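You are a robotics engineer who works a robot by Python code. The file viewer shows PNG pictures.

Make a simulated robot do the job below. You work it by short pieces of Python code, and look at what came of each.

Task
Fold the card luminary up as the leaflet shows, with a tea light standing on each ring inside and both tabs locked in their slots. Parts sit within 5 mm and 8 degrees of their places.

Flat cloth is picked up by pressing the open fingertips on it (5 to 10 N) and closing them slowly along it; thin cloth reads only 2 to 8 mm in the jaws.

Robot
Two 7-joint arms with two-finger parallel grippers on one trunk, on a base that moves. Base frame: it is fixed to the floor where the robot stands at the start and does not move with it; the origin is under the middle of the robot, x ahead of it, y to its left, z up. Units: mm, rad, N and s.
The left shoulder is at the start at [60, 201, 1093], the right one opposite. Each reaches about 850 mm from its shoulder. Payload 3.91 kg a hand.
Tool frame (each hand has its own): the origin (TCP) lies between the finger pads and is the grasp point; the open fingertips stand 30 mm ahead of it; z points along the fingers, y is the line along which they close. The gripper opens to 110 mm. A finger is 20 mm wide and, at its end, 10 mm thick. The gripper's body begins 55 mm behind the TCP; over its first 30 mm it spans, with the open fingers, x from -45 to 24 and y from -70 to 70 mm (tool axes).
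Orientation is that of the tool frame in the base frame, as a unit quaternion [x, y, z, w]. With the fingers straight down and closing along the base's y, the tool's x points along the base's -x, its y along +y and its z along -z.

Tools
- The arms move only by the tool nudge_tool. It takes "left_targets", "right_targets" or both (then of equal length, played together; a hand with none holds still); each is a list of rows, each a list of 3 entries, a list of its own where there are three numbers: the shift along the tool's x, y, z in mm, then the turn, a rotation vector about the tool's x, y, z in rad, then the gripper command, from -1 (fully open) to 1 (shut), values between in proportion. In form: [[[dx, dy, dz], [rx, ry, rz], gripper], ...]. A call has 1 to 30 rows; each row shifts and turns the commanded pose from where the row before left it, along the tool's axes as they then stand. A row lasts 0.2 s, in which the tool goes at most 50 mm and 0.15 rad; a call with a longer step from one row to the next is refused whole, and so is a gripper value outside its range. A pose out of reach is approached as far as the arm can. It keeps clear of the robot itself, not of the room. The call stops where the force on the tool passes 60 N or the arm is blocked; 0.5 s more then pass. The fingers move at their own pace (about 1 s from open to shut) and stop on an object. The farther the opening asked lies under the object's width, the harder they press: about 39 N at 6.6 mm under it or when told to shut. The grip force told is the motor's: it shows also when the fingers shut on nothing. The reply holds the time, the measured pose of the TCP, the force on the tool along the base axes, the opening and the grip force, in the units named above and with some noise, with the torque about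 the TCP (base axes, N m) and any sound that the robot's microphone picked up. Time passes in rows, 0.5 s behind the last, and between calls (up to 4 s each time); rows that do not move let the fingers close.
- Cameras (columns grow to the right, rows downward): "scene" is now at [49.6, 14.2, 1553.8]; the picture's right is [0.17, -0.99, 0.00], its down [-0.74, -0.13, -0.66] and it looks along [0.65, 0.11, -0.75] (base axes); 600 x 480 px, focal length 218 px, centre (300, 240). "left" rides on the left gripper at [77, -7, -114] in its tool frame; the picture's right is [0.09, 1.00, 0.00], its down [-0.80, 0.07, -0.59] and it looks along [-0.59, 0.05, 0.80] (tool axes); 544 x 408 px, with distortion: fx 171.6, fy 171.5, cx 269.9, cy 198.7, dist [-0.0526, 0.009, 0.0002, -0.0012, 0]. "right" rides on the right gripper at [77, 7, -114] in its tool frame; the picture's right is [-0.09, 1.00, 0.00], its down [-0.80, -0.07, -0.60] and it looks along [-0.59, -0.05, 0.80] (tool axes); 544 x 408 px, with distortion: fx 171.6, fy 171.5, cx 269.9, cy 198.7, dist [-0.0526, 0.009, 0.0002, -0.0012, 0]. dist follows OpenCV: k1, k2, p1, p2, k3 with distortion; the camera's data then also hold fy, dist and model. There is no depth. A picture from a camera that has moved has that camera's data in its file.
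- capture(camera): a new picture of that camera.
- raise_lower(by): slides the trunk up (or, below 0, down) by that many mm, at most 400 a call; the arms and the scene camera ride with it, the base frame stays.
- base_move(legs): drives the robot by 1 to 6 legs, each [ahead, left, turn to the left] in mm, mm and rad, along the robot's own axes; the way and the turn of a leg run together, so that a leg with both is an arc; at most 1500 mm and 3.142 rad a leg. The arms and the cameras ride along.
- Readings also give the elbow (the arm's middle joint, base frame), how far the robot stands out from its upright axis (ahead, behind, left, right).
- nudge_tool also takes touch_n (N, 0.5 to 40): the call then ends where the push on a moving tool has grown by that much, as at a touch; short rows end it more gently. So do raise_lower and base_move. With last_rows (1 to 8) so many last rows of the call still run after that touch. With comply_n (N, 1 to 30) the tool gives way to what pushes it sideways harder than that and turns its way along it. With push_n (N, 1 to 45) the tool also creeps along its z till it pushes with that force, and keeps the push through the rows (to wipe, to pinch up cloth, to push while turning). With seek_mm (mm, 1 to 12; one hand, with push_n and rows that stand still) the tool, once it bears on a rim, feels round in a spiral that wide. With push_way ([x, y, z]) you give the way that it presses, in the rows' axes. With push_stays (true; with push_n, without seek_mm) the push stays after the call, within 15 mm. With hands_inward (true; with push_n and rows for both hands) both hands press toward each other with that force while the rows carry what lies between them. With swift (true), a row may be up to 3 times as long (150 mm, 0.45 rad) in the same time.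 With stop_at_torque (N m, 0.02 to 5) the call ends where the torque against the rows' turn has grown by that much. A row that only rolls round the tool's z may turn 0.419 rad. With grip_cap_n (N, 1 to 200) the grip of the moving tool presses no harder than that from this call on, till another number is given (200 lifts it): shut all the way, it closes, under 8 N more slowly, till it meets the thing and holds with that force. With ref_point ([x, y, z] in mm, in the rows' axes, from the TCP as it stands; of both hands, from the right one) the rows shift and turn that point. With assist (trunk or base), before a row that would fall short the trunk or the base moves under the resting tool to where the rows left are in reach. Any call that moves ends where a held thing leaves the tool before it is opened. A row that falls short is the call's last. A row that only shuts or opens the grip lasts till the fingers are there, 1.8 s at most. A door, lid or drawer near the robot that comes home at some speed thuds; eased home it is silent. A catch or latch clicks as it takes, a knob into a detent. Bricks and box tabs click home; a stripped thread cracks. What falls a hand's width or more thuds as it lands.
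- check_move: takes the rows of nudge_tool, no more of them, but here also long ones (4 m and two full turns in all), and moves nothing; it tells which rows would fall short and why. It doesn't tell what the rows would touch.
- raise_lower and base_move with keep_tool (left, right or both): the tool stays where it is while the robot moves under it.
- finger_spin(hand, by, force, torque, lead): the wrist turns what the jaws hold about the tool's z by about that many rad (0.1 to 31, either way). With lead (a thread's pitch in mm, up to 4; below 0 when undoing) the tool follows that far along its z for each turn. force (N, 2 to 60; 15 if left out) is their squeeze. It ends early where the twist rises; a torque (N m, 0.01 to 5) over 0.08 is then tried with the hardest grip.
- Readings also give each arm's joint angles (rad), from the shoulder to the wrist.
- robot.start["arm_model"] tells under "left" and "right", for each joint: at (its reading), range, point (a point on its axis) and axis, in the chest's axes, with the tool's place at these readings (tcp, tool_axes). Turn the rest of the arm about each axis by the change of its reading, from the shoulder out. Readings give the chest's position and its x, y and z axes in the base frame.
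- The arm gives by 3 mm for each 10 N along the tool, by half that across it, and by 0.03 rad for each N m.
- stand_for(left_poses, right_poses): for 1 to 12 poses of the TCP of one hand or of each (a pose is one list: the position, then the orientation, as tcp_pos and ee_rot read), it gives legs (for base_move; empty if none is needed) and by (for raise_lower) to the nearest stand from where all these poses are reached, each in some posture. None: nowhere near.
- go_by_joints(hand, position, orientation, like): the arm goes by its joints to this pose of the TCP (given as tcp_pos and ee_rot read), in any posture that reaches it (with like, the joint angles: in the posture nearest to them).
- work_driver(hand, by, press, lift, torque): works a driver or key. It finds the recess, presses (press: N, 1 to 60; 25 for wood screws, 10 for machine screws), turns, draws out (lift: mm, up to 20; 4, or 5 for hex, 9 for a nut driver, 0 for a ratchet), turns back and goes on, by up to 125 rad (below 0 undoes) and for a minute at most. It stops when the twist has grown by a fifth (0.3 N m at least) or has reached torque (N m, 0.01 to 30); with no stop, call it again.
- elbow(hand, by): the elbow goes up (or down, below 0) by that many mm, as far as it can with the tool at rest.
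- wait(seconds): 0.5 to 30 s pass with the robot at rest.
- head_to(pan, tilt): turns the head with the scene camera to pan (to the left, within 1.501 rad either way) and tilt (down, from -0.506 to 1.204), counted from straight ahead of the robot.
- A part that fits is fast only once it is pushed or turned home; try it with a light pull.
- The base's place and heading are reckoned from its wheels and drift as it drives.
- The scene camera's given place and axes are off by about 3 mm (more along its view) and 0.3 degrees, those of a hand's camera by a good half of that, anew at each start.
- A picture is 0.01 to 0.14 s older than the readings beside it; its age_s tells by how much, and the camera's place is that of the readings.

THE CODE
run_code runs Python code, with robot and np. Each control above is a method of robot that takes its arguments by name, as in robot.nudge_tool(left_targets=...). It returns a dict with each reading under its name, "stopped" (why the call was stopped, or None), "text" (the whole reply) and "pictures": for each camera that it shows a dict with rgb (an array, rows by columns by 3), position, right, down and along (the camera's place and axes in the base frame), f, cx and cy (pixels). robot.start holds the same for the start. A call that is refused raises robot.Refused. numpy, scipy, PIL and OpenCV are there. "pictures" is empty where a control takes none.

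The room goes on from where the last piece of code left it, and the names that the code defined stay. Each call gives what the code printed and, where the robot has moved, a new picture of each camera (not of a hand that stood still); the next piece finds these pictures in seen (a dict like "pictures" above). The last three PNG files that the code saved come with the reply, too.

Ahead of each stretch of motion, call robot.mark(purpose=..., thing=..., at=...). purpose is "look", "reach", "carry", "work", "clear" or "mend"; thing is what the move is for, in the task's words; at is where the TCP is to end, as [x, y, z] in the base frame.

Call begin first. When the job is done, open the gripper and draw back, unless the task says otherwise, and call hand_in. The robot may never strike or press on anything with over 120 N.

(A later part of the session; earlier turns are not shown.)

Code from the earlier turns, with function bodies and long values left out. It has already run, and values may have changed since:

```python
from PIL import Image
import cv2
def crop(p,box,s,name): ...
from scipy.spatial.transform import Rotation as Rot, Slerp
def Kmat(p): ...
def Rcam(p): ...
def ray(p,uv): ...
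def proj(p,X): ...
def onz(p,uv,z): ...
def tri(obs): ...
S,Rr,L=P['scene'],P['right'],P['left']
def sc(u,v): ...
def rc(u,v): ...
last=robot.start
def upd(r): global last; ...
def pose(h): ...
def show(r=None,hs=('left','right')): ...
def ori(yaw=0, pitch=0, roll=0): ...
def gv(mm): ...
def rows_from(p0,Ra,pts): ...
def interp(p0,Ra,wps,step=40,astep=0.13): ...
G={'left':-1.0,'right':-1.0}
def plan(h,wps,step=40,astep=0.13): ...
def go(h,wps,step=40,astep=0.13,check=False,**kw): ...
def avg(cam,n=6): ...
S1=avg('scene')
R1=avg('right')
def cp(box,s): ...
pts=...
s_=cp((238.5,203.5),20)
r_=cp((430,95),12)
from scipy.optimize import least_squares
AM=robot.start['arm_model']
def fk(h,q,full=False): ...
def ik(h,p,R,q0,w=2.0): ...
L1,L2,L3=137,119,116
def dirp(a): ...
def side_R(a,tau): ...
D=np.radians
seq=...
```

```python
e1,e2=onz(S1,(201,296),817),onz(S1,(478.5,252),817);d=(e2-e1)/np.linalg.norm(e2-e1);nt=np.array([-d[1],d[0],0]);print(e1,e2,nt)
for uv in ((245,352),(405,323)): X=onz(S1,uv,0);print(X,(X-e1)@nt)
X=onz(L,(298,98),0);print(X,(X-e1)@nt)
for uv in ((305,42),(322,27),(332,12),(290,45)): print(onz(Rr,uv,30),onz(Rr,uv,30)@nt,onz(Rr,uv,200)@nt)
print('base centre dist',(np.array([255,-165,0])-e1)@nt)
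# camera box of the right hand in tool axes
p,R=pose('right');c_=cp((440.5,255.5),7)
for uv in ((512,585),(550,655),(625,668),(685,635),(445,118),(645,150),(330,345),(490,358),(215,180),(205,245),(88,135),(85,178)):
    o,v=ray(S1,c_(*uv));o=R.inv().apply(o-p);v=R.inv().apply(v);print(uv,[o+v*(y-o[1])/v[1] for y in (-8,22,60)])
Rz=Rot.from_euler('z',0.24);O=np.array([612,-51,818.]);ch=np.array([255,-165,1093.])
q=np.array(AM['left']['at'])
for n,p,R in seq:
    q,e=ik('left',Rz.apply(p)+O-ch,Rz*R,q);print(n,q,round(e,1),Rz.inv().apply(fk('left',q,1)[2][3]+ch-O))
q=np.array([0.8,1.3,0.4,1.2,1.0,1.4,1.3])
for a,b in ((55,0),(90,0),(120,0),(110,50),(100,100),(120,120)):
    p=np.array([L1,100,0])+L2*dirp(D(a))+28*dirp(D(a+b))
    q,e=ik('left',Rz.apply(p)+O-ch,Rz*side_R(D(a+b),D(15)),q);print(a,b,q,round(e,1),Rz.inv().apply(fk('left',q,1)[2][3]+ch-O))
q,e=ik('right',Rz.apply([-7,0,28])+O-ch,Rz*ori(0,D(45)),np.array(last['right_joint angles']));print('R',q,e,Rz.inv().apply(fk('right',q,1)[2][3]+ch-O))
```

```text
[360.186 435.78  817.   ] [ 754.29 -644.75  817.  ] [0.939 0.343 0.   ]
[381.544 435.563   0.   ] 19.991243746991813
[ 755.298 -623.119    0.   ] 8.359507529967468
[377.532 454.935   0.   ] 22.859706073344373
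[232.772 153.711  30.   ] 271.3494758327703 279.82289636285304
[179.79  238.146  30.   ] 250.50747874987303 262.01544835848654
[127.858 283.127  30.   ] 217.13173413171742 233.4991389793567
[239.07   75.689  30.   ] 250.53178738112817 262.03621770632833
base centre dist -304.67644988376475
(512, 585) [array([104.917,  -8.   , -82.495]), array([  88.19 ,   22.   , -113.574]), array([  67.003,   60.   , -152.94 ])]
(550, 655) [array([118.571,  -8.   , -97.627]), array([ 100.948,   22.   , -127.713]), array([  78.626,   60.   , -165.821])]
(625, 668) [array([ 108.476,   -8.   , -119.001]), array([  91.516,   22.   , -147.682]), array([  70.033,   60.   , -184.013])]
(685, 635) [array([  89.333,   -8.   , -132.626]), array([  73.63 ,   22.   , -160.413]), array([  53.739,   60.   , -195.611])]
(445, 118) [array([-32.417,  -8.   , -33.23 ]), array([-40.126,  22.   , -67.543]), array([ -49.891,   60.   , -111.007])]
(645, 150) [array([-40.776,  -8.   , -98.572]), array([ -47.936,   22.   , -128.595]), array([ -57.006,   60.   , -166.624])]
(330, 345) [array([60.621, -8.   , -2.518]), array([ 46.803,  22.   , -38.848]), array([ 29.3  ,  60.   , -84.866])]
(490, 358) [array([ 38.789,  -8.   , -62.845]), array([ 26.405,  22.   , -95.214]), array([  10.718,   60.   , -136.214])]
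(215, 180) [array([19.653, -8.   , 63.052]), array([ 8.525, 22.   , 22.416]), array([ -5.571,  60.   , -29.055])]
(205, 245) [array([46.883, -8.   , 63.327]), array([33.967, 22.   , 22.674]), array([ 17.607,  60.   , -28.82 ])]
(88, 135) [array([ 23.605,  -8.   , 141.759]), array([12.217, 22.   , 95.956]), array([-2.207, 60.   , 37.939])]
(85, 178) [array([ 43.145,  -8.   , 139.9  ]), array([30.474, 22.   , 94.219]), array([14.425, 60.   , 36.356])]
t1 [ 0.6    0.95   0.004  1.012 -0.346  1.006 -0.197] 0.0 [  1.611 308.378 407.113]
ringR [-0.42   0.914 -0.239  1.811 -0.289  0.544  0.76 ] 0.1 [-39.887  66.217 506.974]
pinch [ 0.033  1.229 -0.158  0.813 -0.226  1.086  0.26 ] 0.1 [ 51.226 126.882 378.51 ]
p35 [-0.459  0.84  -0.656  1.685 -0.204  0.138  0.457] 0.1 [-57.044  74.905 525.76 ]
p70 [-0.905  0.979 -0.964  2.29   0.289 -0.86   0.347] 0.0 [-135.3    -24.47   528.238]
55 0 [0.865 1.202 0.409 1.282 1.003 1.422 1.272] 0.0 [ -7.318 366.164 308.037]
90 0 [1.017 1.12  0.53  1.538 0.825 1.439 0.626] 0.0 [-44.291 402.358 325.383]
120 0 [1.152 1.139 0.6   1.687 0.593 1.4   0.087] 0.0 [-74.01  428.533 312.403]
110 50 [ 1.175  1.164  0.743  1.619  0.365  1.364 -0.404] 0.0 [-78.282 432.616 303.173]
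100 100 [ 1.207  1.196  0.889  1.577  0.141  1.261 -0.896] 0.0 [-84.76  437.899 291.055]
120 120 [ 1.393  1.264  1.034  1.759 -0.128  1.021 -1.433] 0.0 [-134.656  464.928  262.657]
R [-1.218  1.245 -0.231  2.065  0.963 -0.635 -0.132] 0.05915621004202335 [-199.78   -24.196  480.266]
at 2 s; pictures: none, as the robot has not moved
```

```python
robot.mark(purpose='reach',thing='table with the card luminary',at=[608,110,1131])
r=upd(robot.base_move(legs=[[254,-163,0]]));print(r['text'])
```

```text
t: 4.8
left_tcp_pos: [609.0, 109.9, 1131.1]
left_ee_rot: [-0.001, 1.0, 0.001, 0.0]
left_force: [-0.1, -0.2, -0.3]
left_ft_torque: [0.01, 0.0, -0.01]
left_opening: 109.8
left_grip_force: 0.0
left_joint angles: [0.007, -0.021, 0.065, 1.869, -0.358, 1.332, 0.15]
left_elbow: [307.6, 157.5, 1410.1]
right_tcp_pos: [668.4, -561.6, 1074.2]
right_ee_rot: [-0.047, 0.909, 0.021, 0.413]
right_force: [0.5, 0.0, -0.5]
right_ft_torque: [0.01, -0.01, 0.02]
right_opening: 110.1
right_grip_force: 0.0
right_joint angles: [-0.737, -0.209, -1.285, 2.135, 0.456, 0.279, -1.278]
right_elbow: [265.5, -519.9, 1387.5]
trunk travel left (down, up): [-537.0, 53.0]
robot x, y, heading: [256.8, -162.0, 0.003]
stands out: [447.0, 287.0, 381.0, 477.0]
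chest position: [256.7, -161.8, 1093.2]
chest axes: [[1.0, 0.0014, -0.0011], [-0.0014, 1.0, 0.0004], [0.0011, -0.0004, 1.0]]
head pan, tilt: [0.169, 0.845]
at 5 s; pictures: scene, right, left
```

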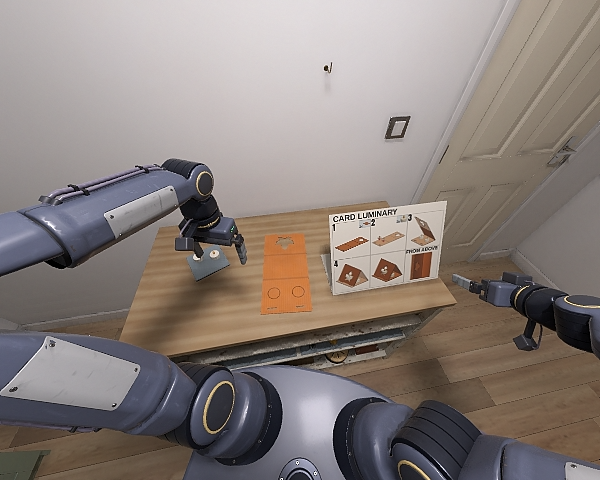

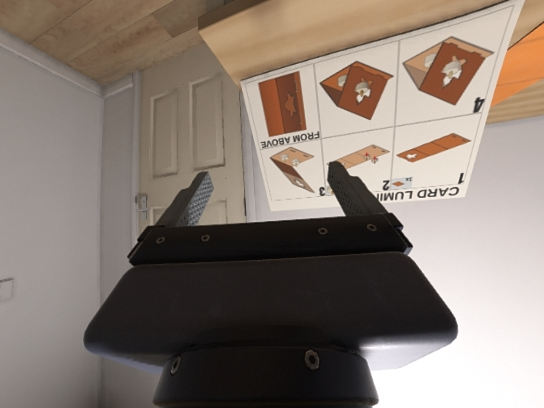

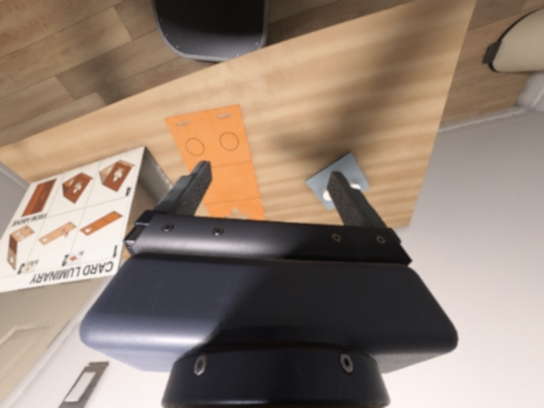

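```python
S2,R2,Lc2=avg('scene'),avg('right'),avg('left')
im=Image.fromarray(R2['rgb']).crop((235,0,530,220)).rotate(180);im.resize((1475,1100),Image.BICUBIC).save('a.png')
def rect(p,O,yaw,ur,vr,h=0,s=2.5,grid=20):
    us=np.arange(ur[1],ur[0],-1/s);vs=np.arange(vr[1],vr[0],-1/s)
    V,U=np.meshgrid(vs,us);X=Rot.from_euler('z',yaw).apply(np.c_[U.ravel(),V.ravel(),np.full(U.size,h)])+O
    uv=proj(p,X).reshape(U.shape+(2,)).astype(np.float32)
    if 'dist' not in p: uv-=0.5
    im=cv2.remap(p['rgb'],uv[...,0],uv[...,1],cv2.INTER_CUBIC)
    if grid:
        for u in range(int(np.ceil(ur[0]/grid))*grid,int(ur[1]),grid):
            y=int(round((ur[1]-u)*s));cv2.putText(im,str(u),(0,y+4),0,0.4,(0,0,255),1)
            for v in range(int(np.ceil(vr[0]/grid))*grid,int(vr[1]),grid):
                x=int(round((vr[1]-v)*s));cv2.circle(im,(x,y),1,(0,0,255),-1);cv2.putText(im,str(v),(x-10,12),0,0.4,(0,0,255),1)
    return im
Image.fromarray(np.hstack([rect(p,O,0.24,(-25,405),(-115,115)) for p in (S2,Lc2)])).save('b.png')
crop(S2,(250,222,325,322),11,'c.png')
```

```text
at 5 s; pictures: a.png, b.png, c.png
```

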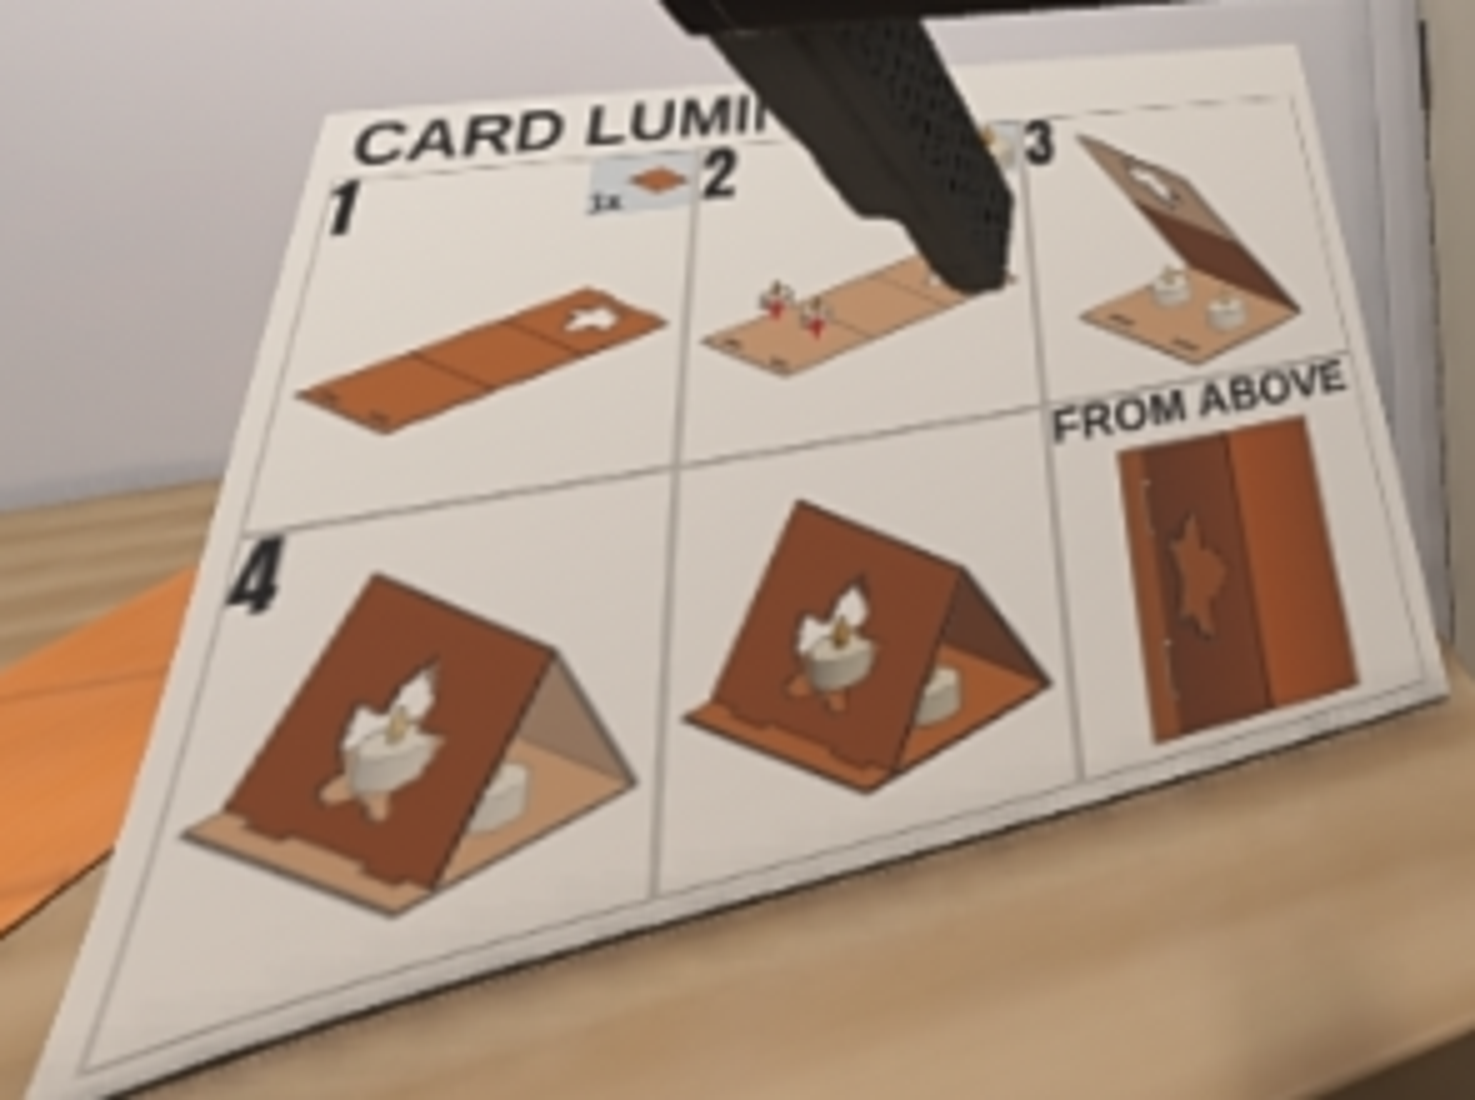

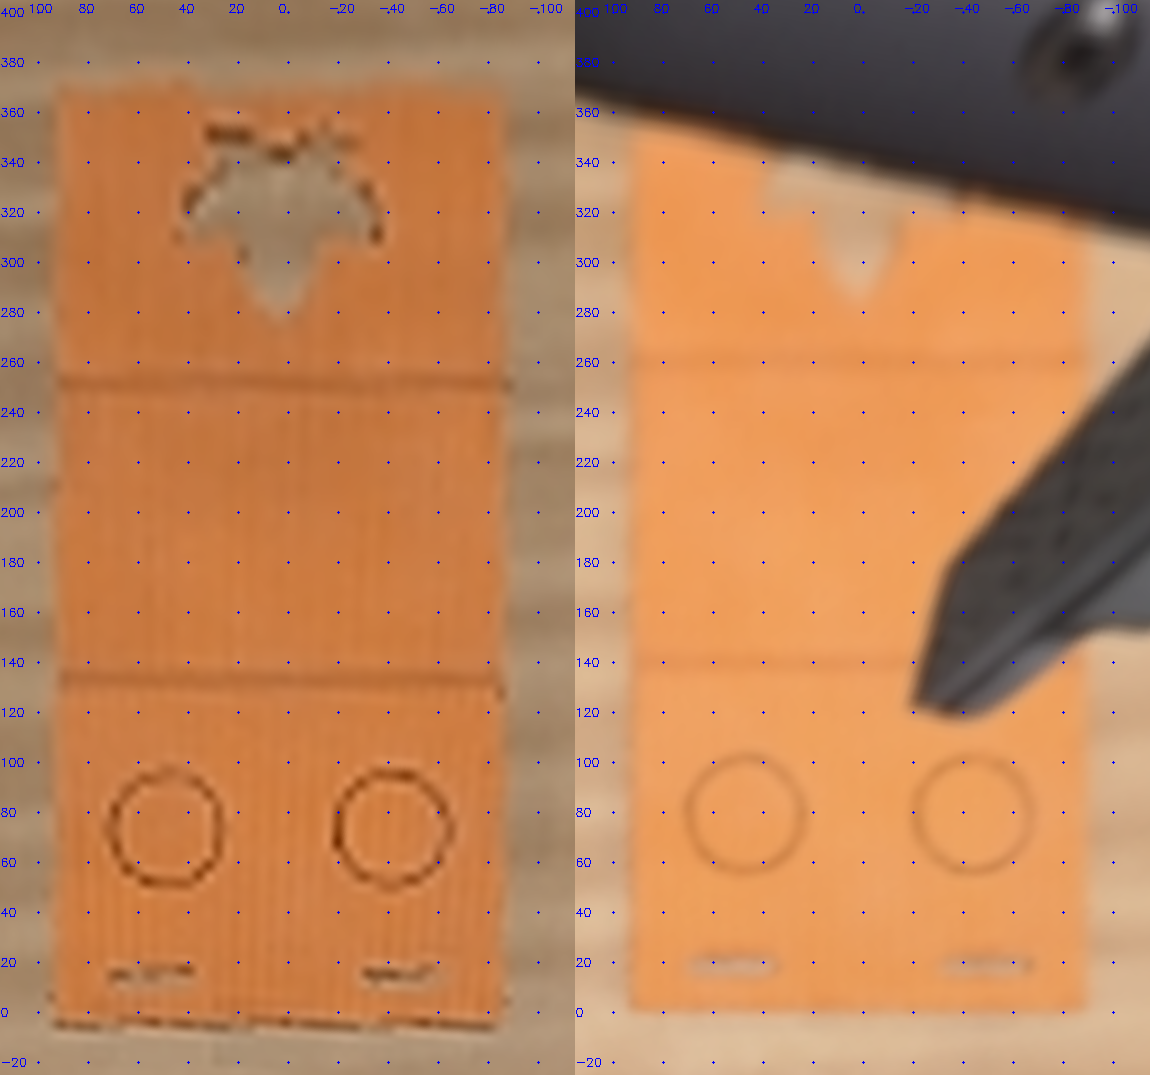

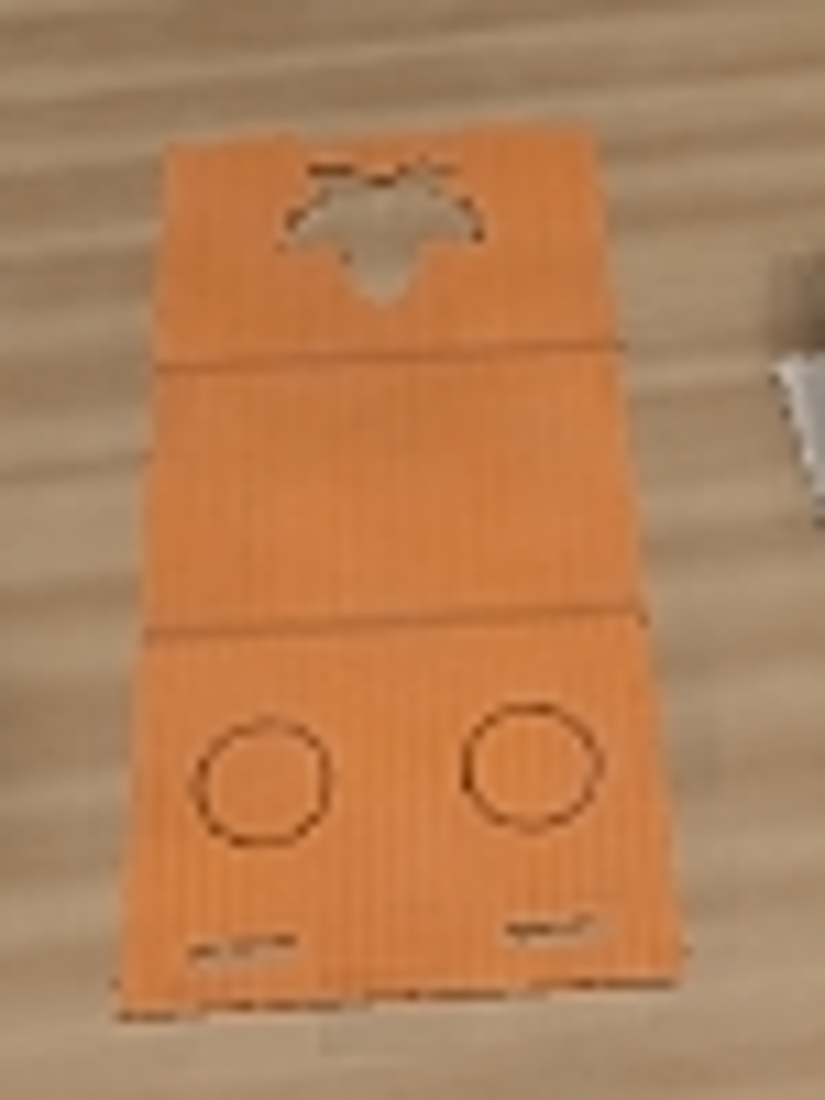

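```python
robot.mark(purpose='reach',thing='tea light',at=[803,296,853])
r=go('left',[([780,275,960],ori(0.24),gv(56)),([802,296,905],ori(0.24),gv(56),30)])
La=avg('left')
crop(La,(190,110,350,240),7,'a.png')
```

```text
t 8.1 stopped None
left [800.7, 298.1, 905.1] [-0.12, 0.993, -0.001, -0.001] F [0.1, 0.7, 0.8] T [0.01, 0.02, -0.01] open 56.5 0.1 q [0.396, 0.838, -0.106, 1.134, -0.269, 1.03, -0.099]
  > left joints allow a turn about the tool's z of: [3.142, -3.665]
at 8 s; pictures: scene, left, a.png
```

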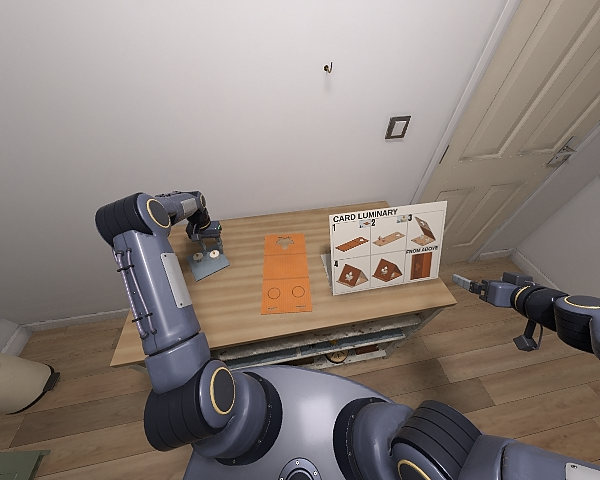

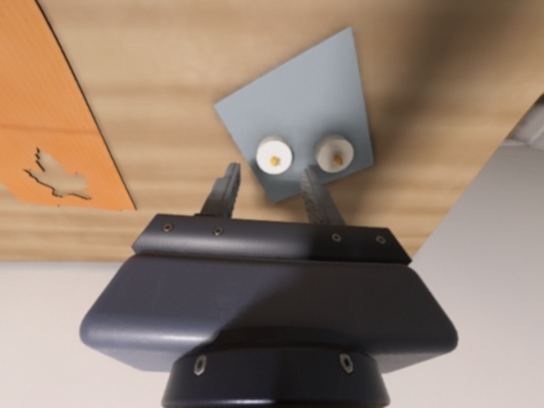

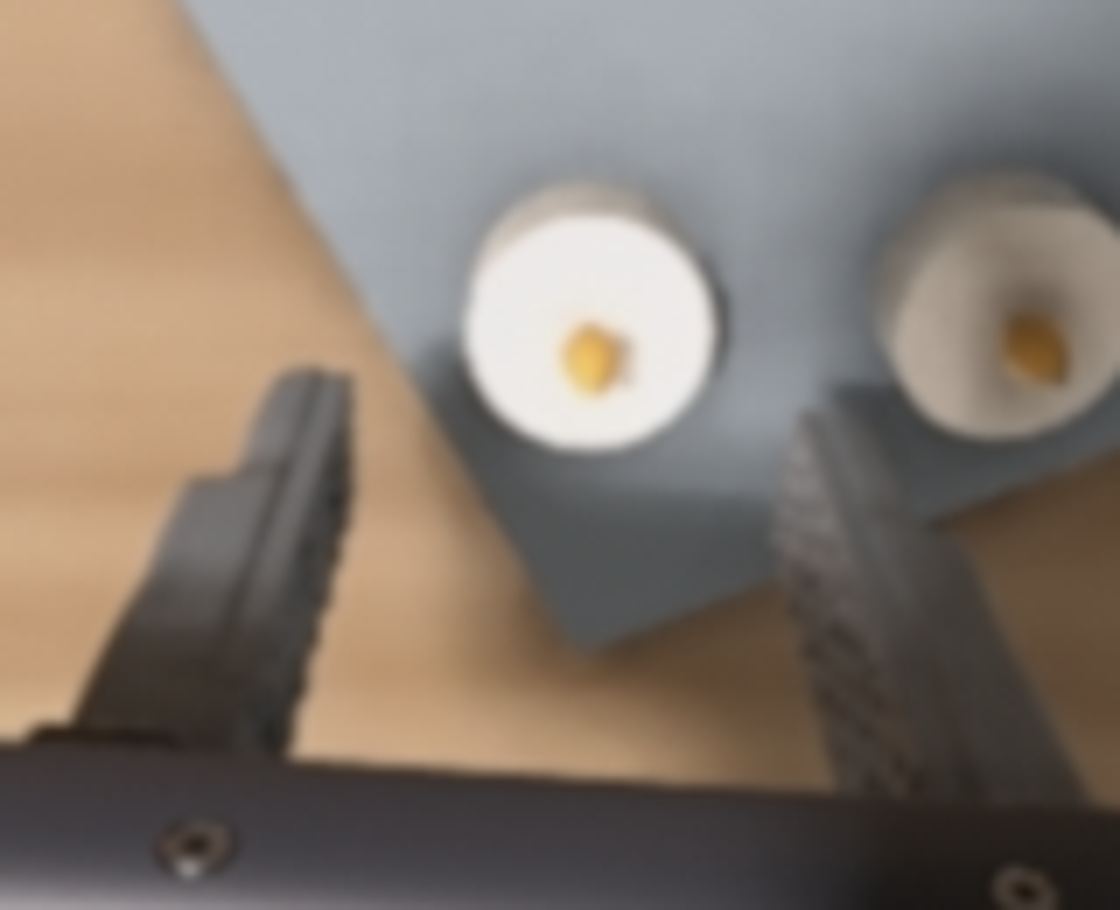

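```python
crop(Lc2,(295,140,380,215),12,'a.png');crop(La,(200,15,390,215),5,'b.png');crop(La,(0,110,150,225),8,'c.png')
c_=cp((190,110),7);p,R=pose('left')
for y in (-28.2,28.2):
    for x in (10,-10): print((proj(La,p+R.apply([x,y,30]))[0]+0.5-(190,110))*7)
for z in (836,839,842):
    e=[onz(La,c_(*uv),z) for uv in ((467,330),(717,333),(592,213),(590,451))];print(z,np.mean(e,0),np.linalg.norm(e[0]-e[1]),np.linalg.norm(e[2]-e[3]))
```

```text
[359.758 369.925]
[361.375 502.034]
[787.606 404.647]
[760.167 532.073]
836 [798.746 301.349 836.   ] 40.4728806514666 40.9908413828289
839 [797.573 300.877 839.   ] 39.81299672780142 40.322512447239255
842 [796.4   300.405 842.   ] 39.1531128041362 39.654183511649734
at 8 s; pictures: a.png, b.png, c.png
```

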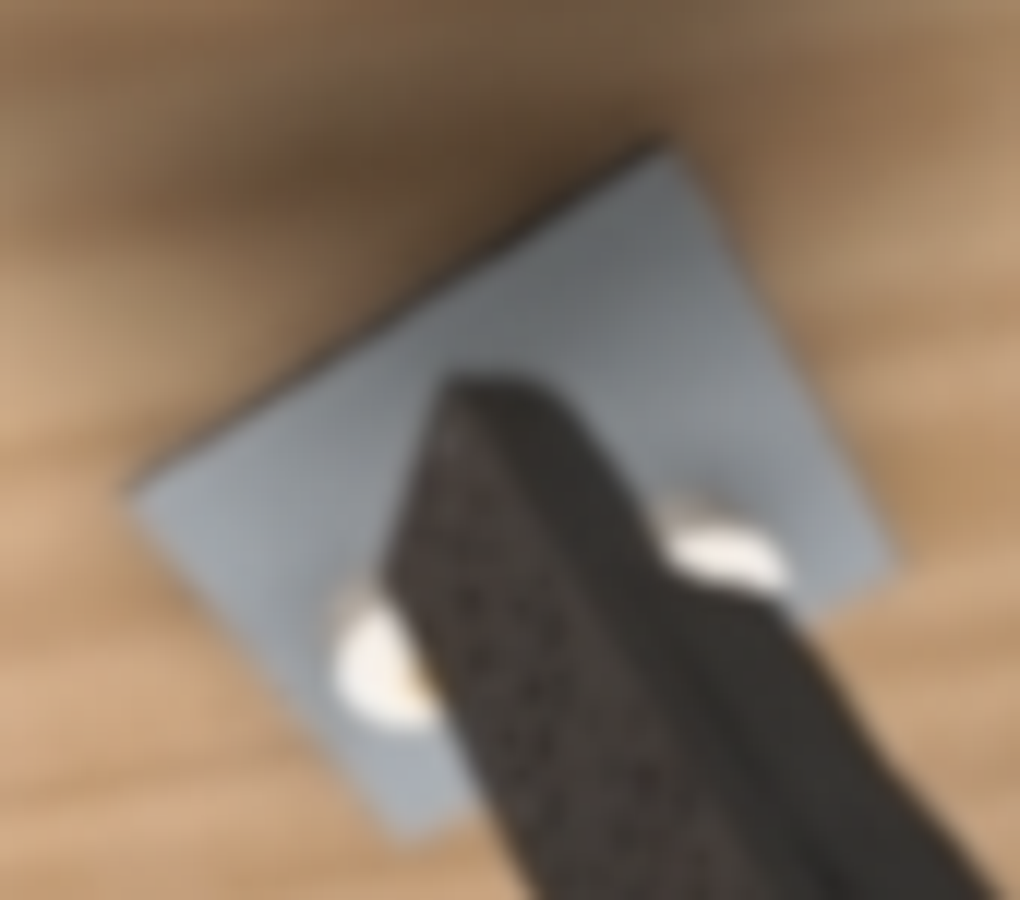

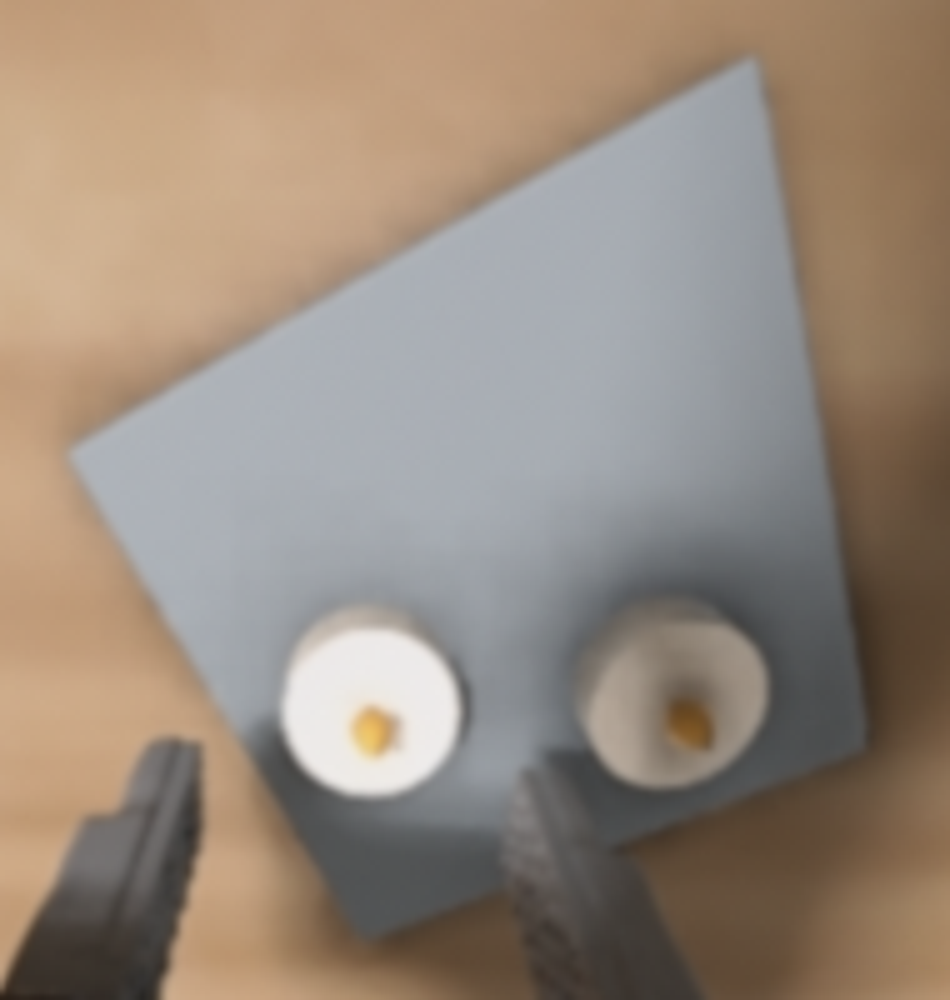

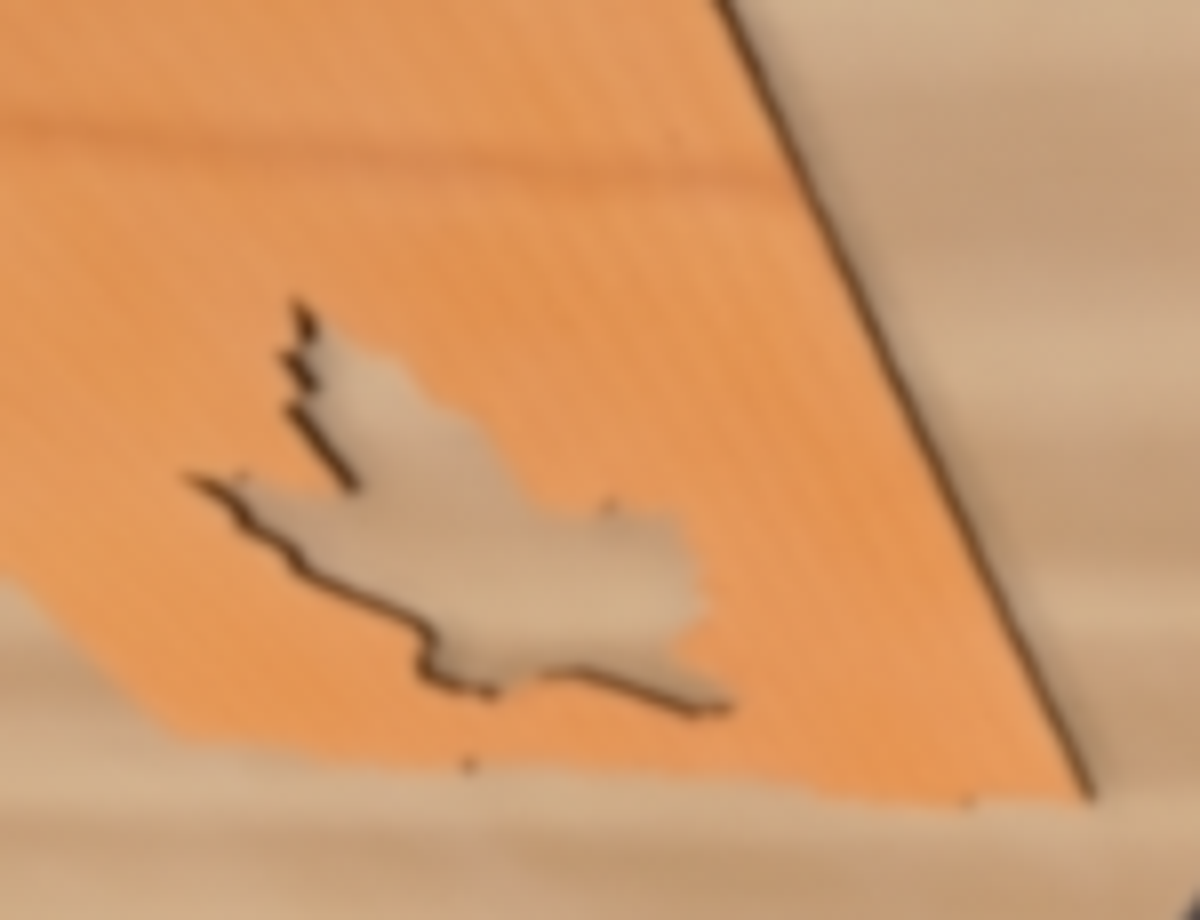

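```python
a_=cp((295,140),12);b_=cp((200,15),5);c_=cp((0,110),8)
for a,b in (((668,143),(757,56)),((127,497),(69,454)),((408,850),(368,942)),((905,570),(868,746))): print(tri([(Lc2,a_(*a)),(La,b_(*b))]))
def W(u,v,h=0): return Rz.apply([u,v,h])+O
def C(X): return Rz.inv().apply(np.array(X)-O)
for n,uv,c in (('c2l',(261,92.5),(795,184)),('leaf tip',(282,2),(293,295))):
    X,e=tri([(Lc2,proj(Lc2,W(*uv))[0]),(La,c_(*c))]);print(n,C(X),e)
for c in ((713,0),(795,184),(1085,800)): print(C(onz(La,c_(*c),818)))
print(C(onz(La,(35,0),818)))
for z in (836,839,842):
    e=[onz(La,b_(*uv),z) for uv in ((592,712),(767,690),(695,621),(662,787))];print(z,np.mean(e,0))
Image.fromarray(rect(La,O,0.24,(100,405),(-115,135),s=3.5)).save('a.png')
```

```text
(array([671.953, 322.944, 827.497]), [1.11, 1.11])
(array([769.651, 225.187, 825.317]), [0.41, 0.41])
(array([873.095, 326.035, 820.904]), [1.13, 1.13])
(array([768.036, 416.152, 833.078]), [0.4, 0.4])
c2l [256.281  93.804   5.538] [0.67, 0.67]
leaf tip [278.697   3.742   4.503] [0.11, 0.11]
[232.493  89.452   0.   ]
[257.547  88.986   0.   ]
[377.064  88.682   0.   ]
[151.935  90.333   0.   ]
836 [773.766 366.169 836.   ]
839 [773.   364.64 839.  ]
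842 [772.234 363.111 842.   ]
at 8 s; pictures: a.png
```

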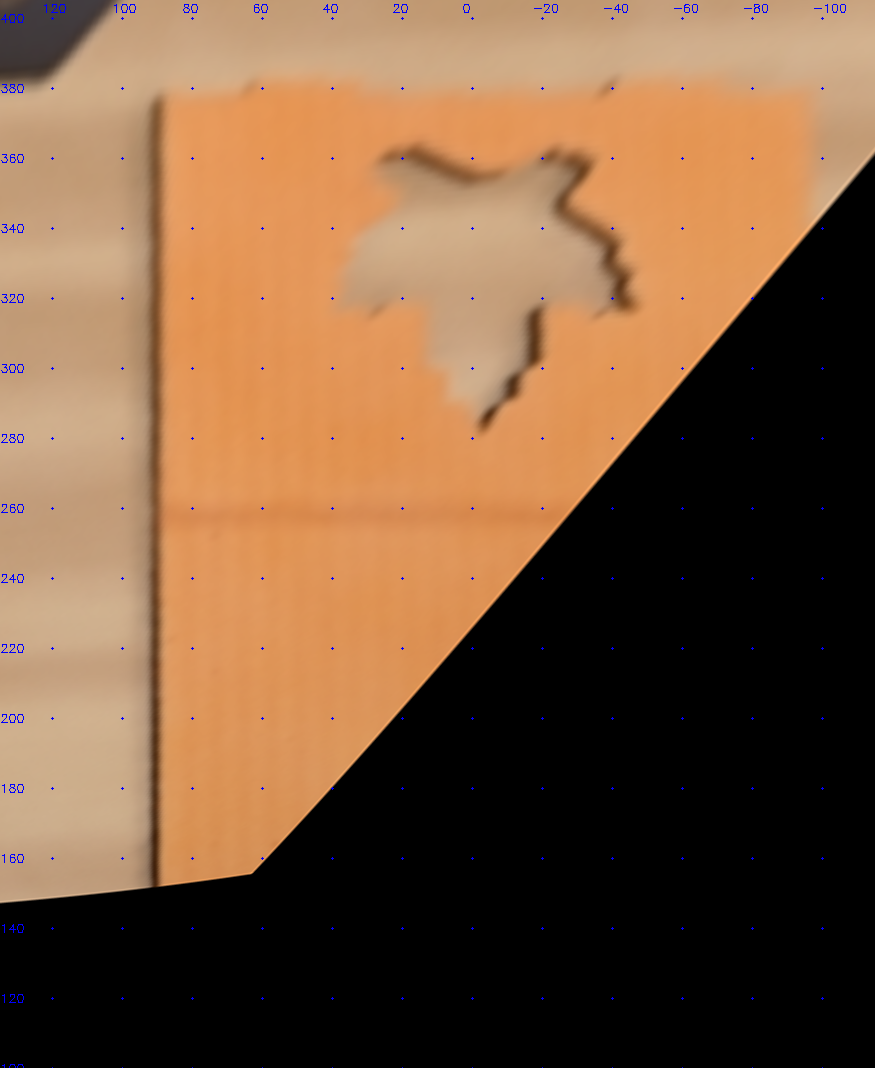

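```python
O=np.array([612,-51,822.])
robot.mark(purpose='reach',thing='tea light',at=[796.4,300.4,859])
r=go('left',[([796.4,300.4,880],ori(0.24),gv(56),25),([796.4,300.4,859],ori(0.24),gv(56),12)])
def hold(h,g,n=1,**kw):
    r=upd(robot.nudge_tool(**{h+'_targets':[[[0,0,0],[0,0,0],g]]*n},**kw));G[h]=g;show(r,(h,));return r
r=hold('left',1,1,grip_cap_n=15)
Lg=avg('left');crop(Lg,(190,110,350,240),7,'a.png')
print([C(onz(Lc2,proj(Lc2,Rz.apply([u,v,0])+[612,-51,818])[0],822)) for u,v in ((79,47.5),(79,-43.5),(0,93),(0,-89.5))])
```

```text
t 9.5 stopped None
left [798.3, 297.8, 858.4] [-0.119, 0.993, -0.001, -0.001] F [0.1, 0.4, -0.5] T [-0.03, -0.01, -0.01] open 56.5 0.0 q [0.426, 0.915, -0.112, 1.145, -0.271, 0.937, -0.105]
  > left joints allow a turn about the tool's z of: [3.142, -3.665]
t 11.0 stopped None
left [796.5, 299.2, 858.9] [-0.119, 0.993, -0.001, 0.0] F [-1.0, -0.8, 0.4] T [-0.02, 0.01, 0.03] open 36.5 12.9 q [0.426, 0.911, -0.112, 1.152, -0.271, 0.932, -0.105]
  > left joints allow a turn about the tool's z of: [3.142, -3.665]
[array([77.889, 48.666,  0.   ]), array([ 77.893, -41.47 ,   0.   ]), array([-0.355, 93.735,  0.   ]), array([ -0.349, -87.035,   0.   ])]
at 11 s; pictures: scene, left, a.png
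```

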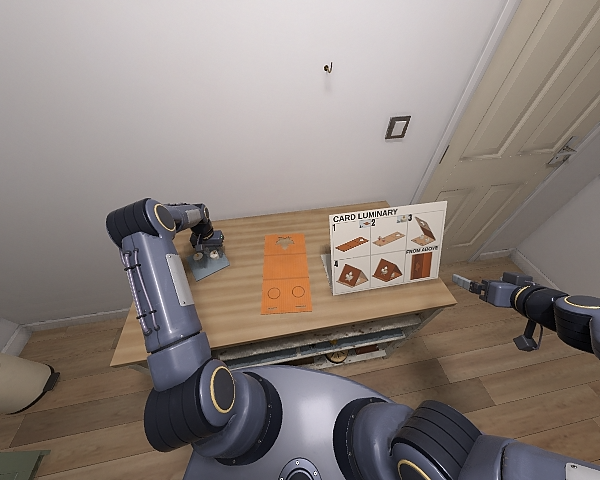

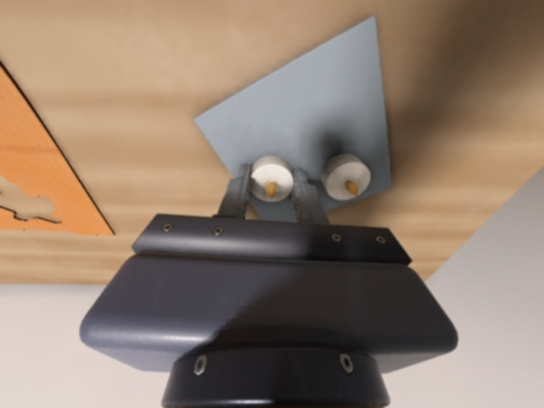

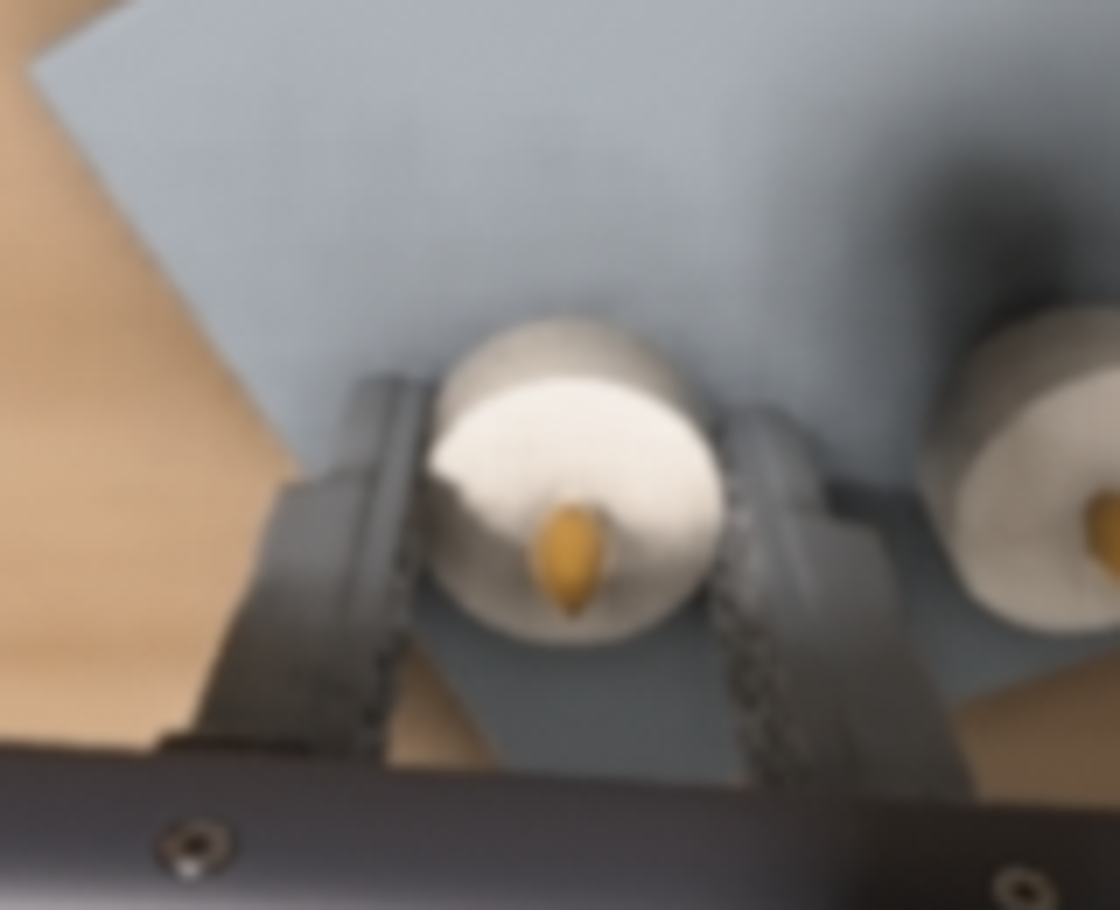

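```python
robot.mark(purpose='carry',thing='tea light',at=list(W(77.9,-41.5,35)))
r=go('left',[([794,292,895],ori(0.24),1,20),([780,245,915],ori(0.24),1,48),(W(90,-18,90),ori(0.24),1,45),(W(77.9,-41.5,78),ori(0.24),1,16)])
Lb=avg('left');crop(Lb,(190,90,350,220),7,'a.png')
Image.fromarray(rect(Lb,O,0.24,(-20,200),(-115,115),s=4.5)).save('b.png')
CAMOFF={'left':np.array([77,-7,-114.]),'right':np.array([77,7,-114.])}
rr=[robot.capture(camera='left') for i in range(4)];print(rr[0].keys());print([x['pictures']['left']['position'] for x in rr])
```

```text
t 14.8 stopped None
left [695.4, -70.7, 899.8] [-0.119, 0.993, -0.001, 0.0] F [0.2, -0.1, -0.9] T [-0.01, -0.01, 0.02] open 36.5 13.3 q [-0.403, 0.78, -0.162, 1.836, -0.365, 0.661, 0.822]
  > left joints allow a turn about the tool's z of: [4.363, -3.316]
dict_keys(['stopped', 'text', 'taken', 'pictures'])
[array([ 621.3,  -96. , 1013.6]), array([ 621.3,  -96. , 1013.6]), array([ 621.3,  -96. , 1013.6]), array([ 621.3,  -96. , 1013.6])]
at 15 s; pictures: scene, left, a.png, b.png
```

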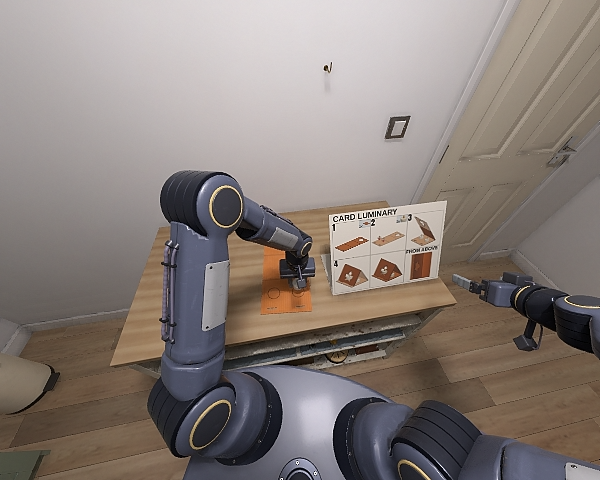

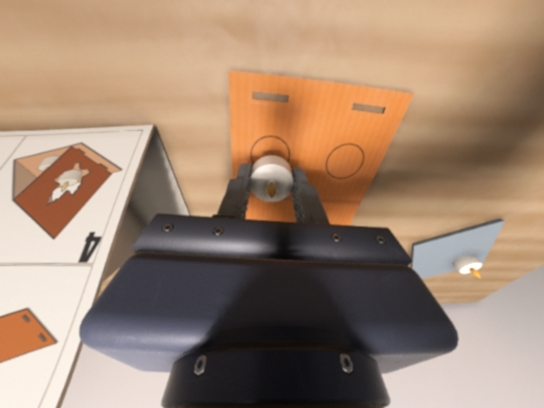

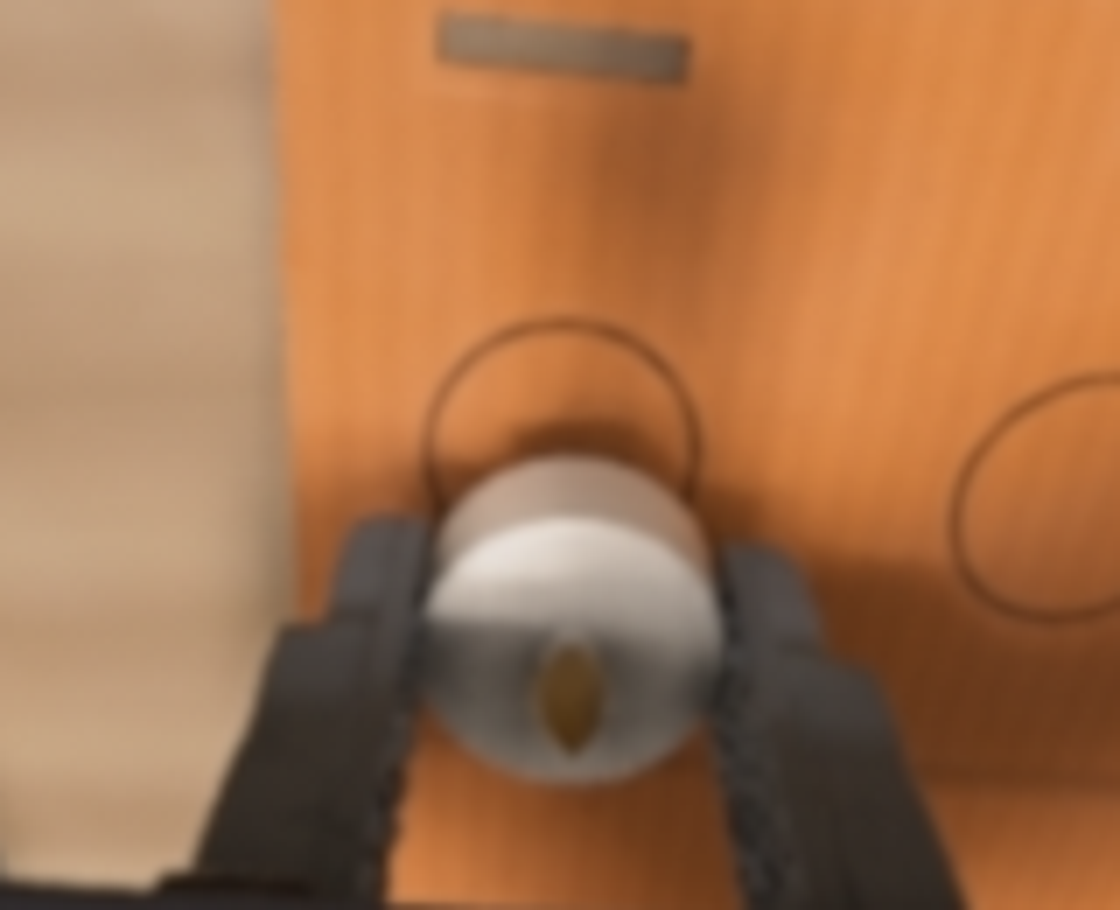

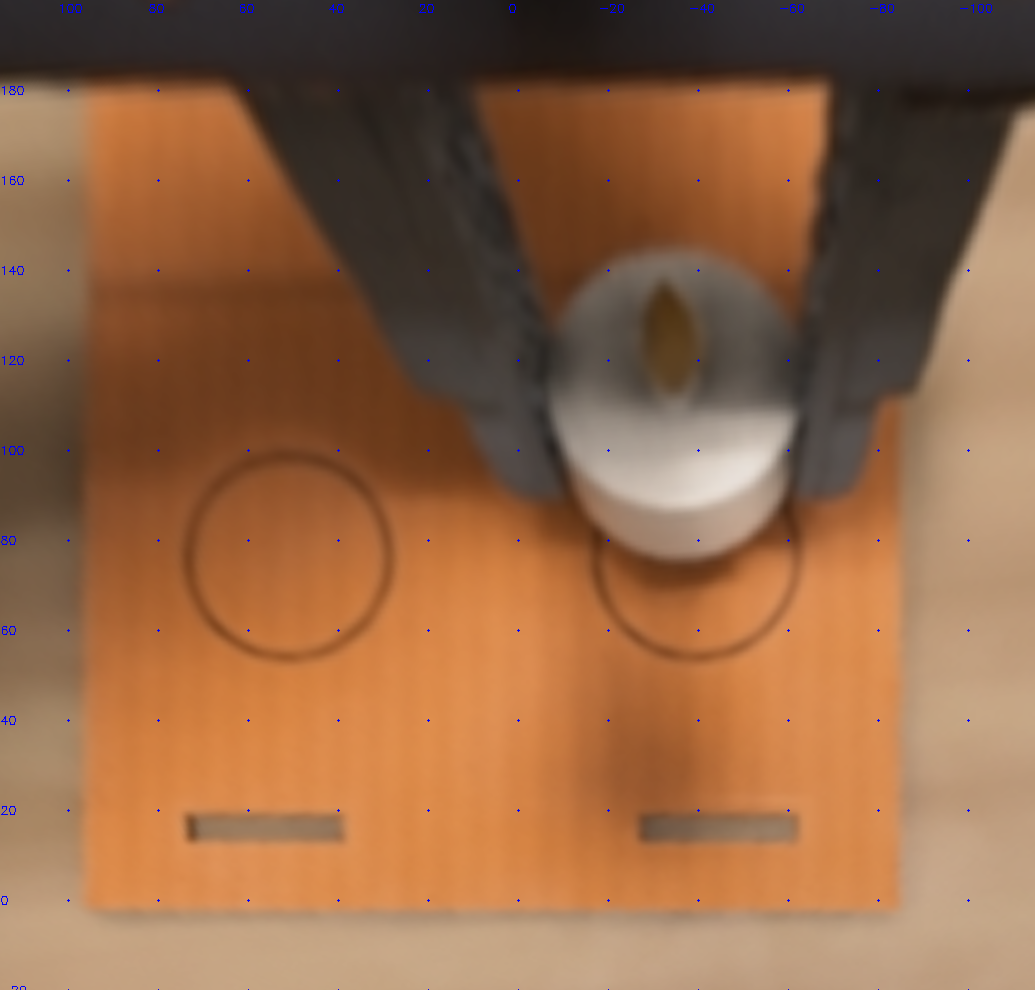

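```python
def rel(h,ds,g,**kw):
    # ds: shifts in card axes
    p,R=pose(h);rows=[[[float(x) for x in R.inv().apply(Rz.apply(d))],[0,0,0],g] for d in ds]
    r=upd(robot.nudge_tool(**{h+'_targets':rows},**kw));G[h]=g;show(r,(h,));print('   card:',C(r[h+'_tcp_pos']));return r
r=rel('left',[[0,-0.3,-20],[0,0,-14]],1)
r=rel('left',[[0,0,-1.5]]*10,1,touch_n=2.5)
Lb2=avg('left');crop(Lb2,(190,90,350,220),7,'a.png')
Image.fromarray(rect(Lb2,O,0.24,(-20,200),(-115,115),h=1,s=4.5)).save('b.png')
```

```text
t 15.7 stopped None
left [696.0, -71.9, 865.5] [-0.119, 0.993, -0.001, 0.0] F [-0.4, 0.2, 0.3] T [0.0, 0.0, 0.0] open 36.5 12.3 q [-0.389, 0.864, -0.18, 1.836, -0.375, 0.572, 0.834]
  > left joints allow a turn about the tool's z of: [4.363, -3.316]
   card: [ 76.624 -40.268  43.5  ]
t 18.3 stopped stopped in row 10 (left hand): the force on the tool changed by as much as was asked; the commanded pose now lies on the row's line, as far along as the tool got
left [696.6, -71.5, 853.4] [-0.119, 0.993, -0.001, 0.0] F [-0.5, 1.0, 0.0] T [0.02, 0.0, 0.01] open 36.5 13.2 q [-0.384, 0.897, -0.185, 1.829, -0.377, 0.546, 0.836]
  > left joints allow a turn about the tool's z of: [4.363, -3.316]
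  > stopped in row 10 (left hand): the force on the tool changed by as much as was asked; the commanded pose now lies on the row's line, as far along as the tool got
   card: [ 77.302 -40.022  31.4  ]
at 18 s; pictures: scene, left, a.png, b.png
```

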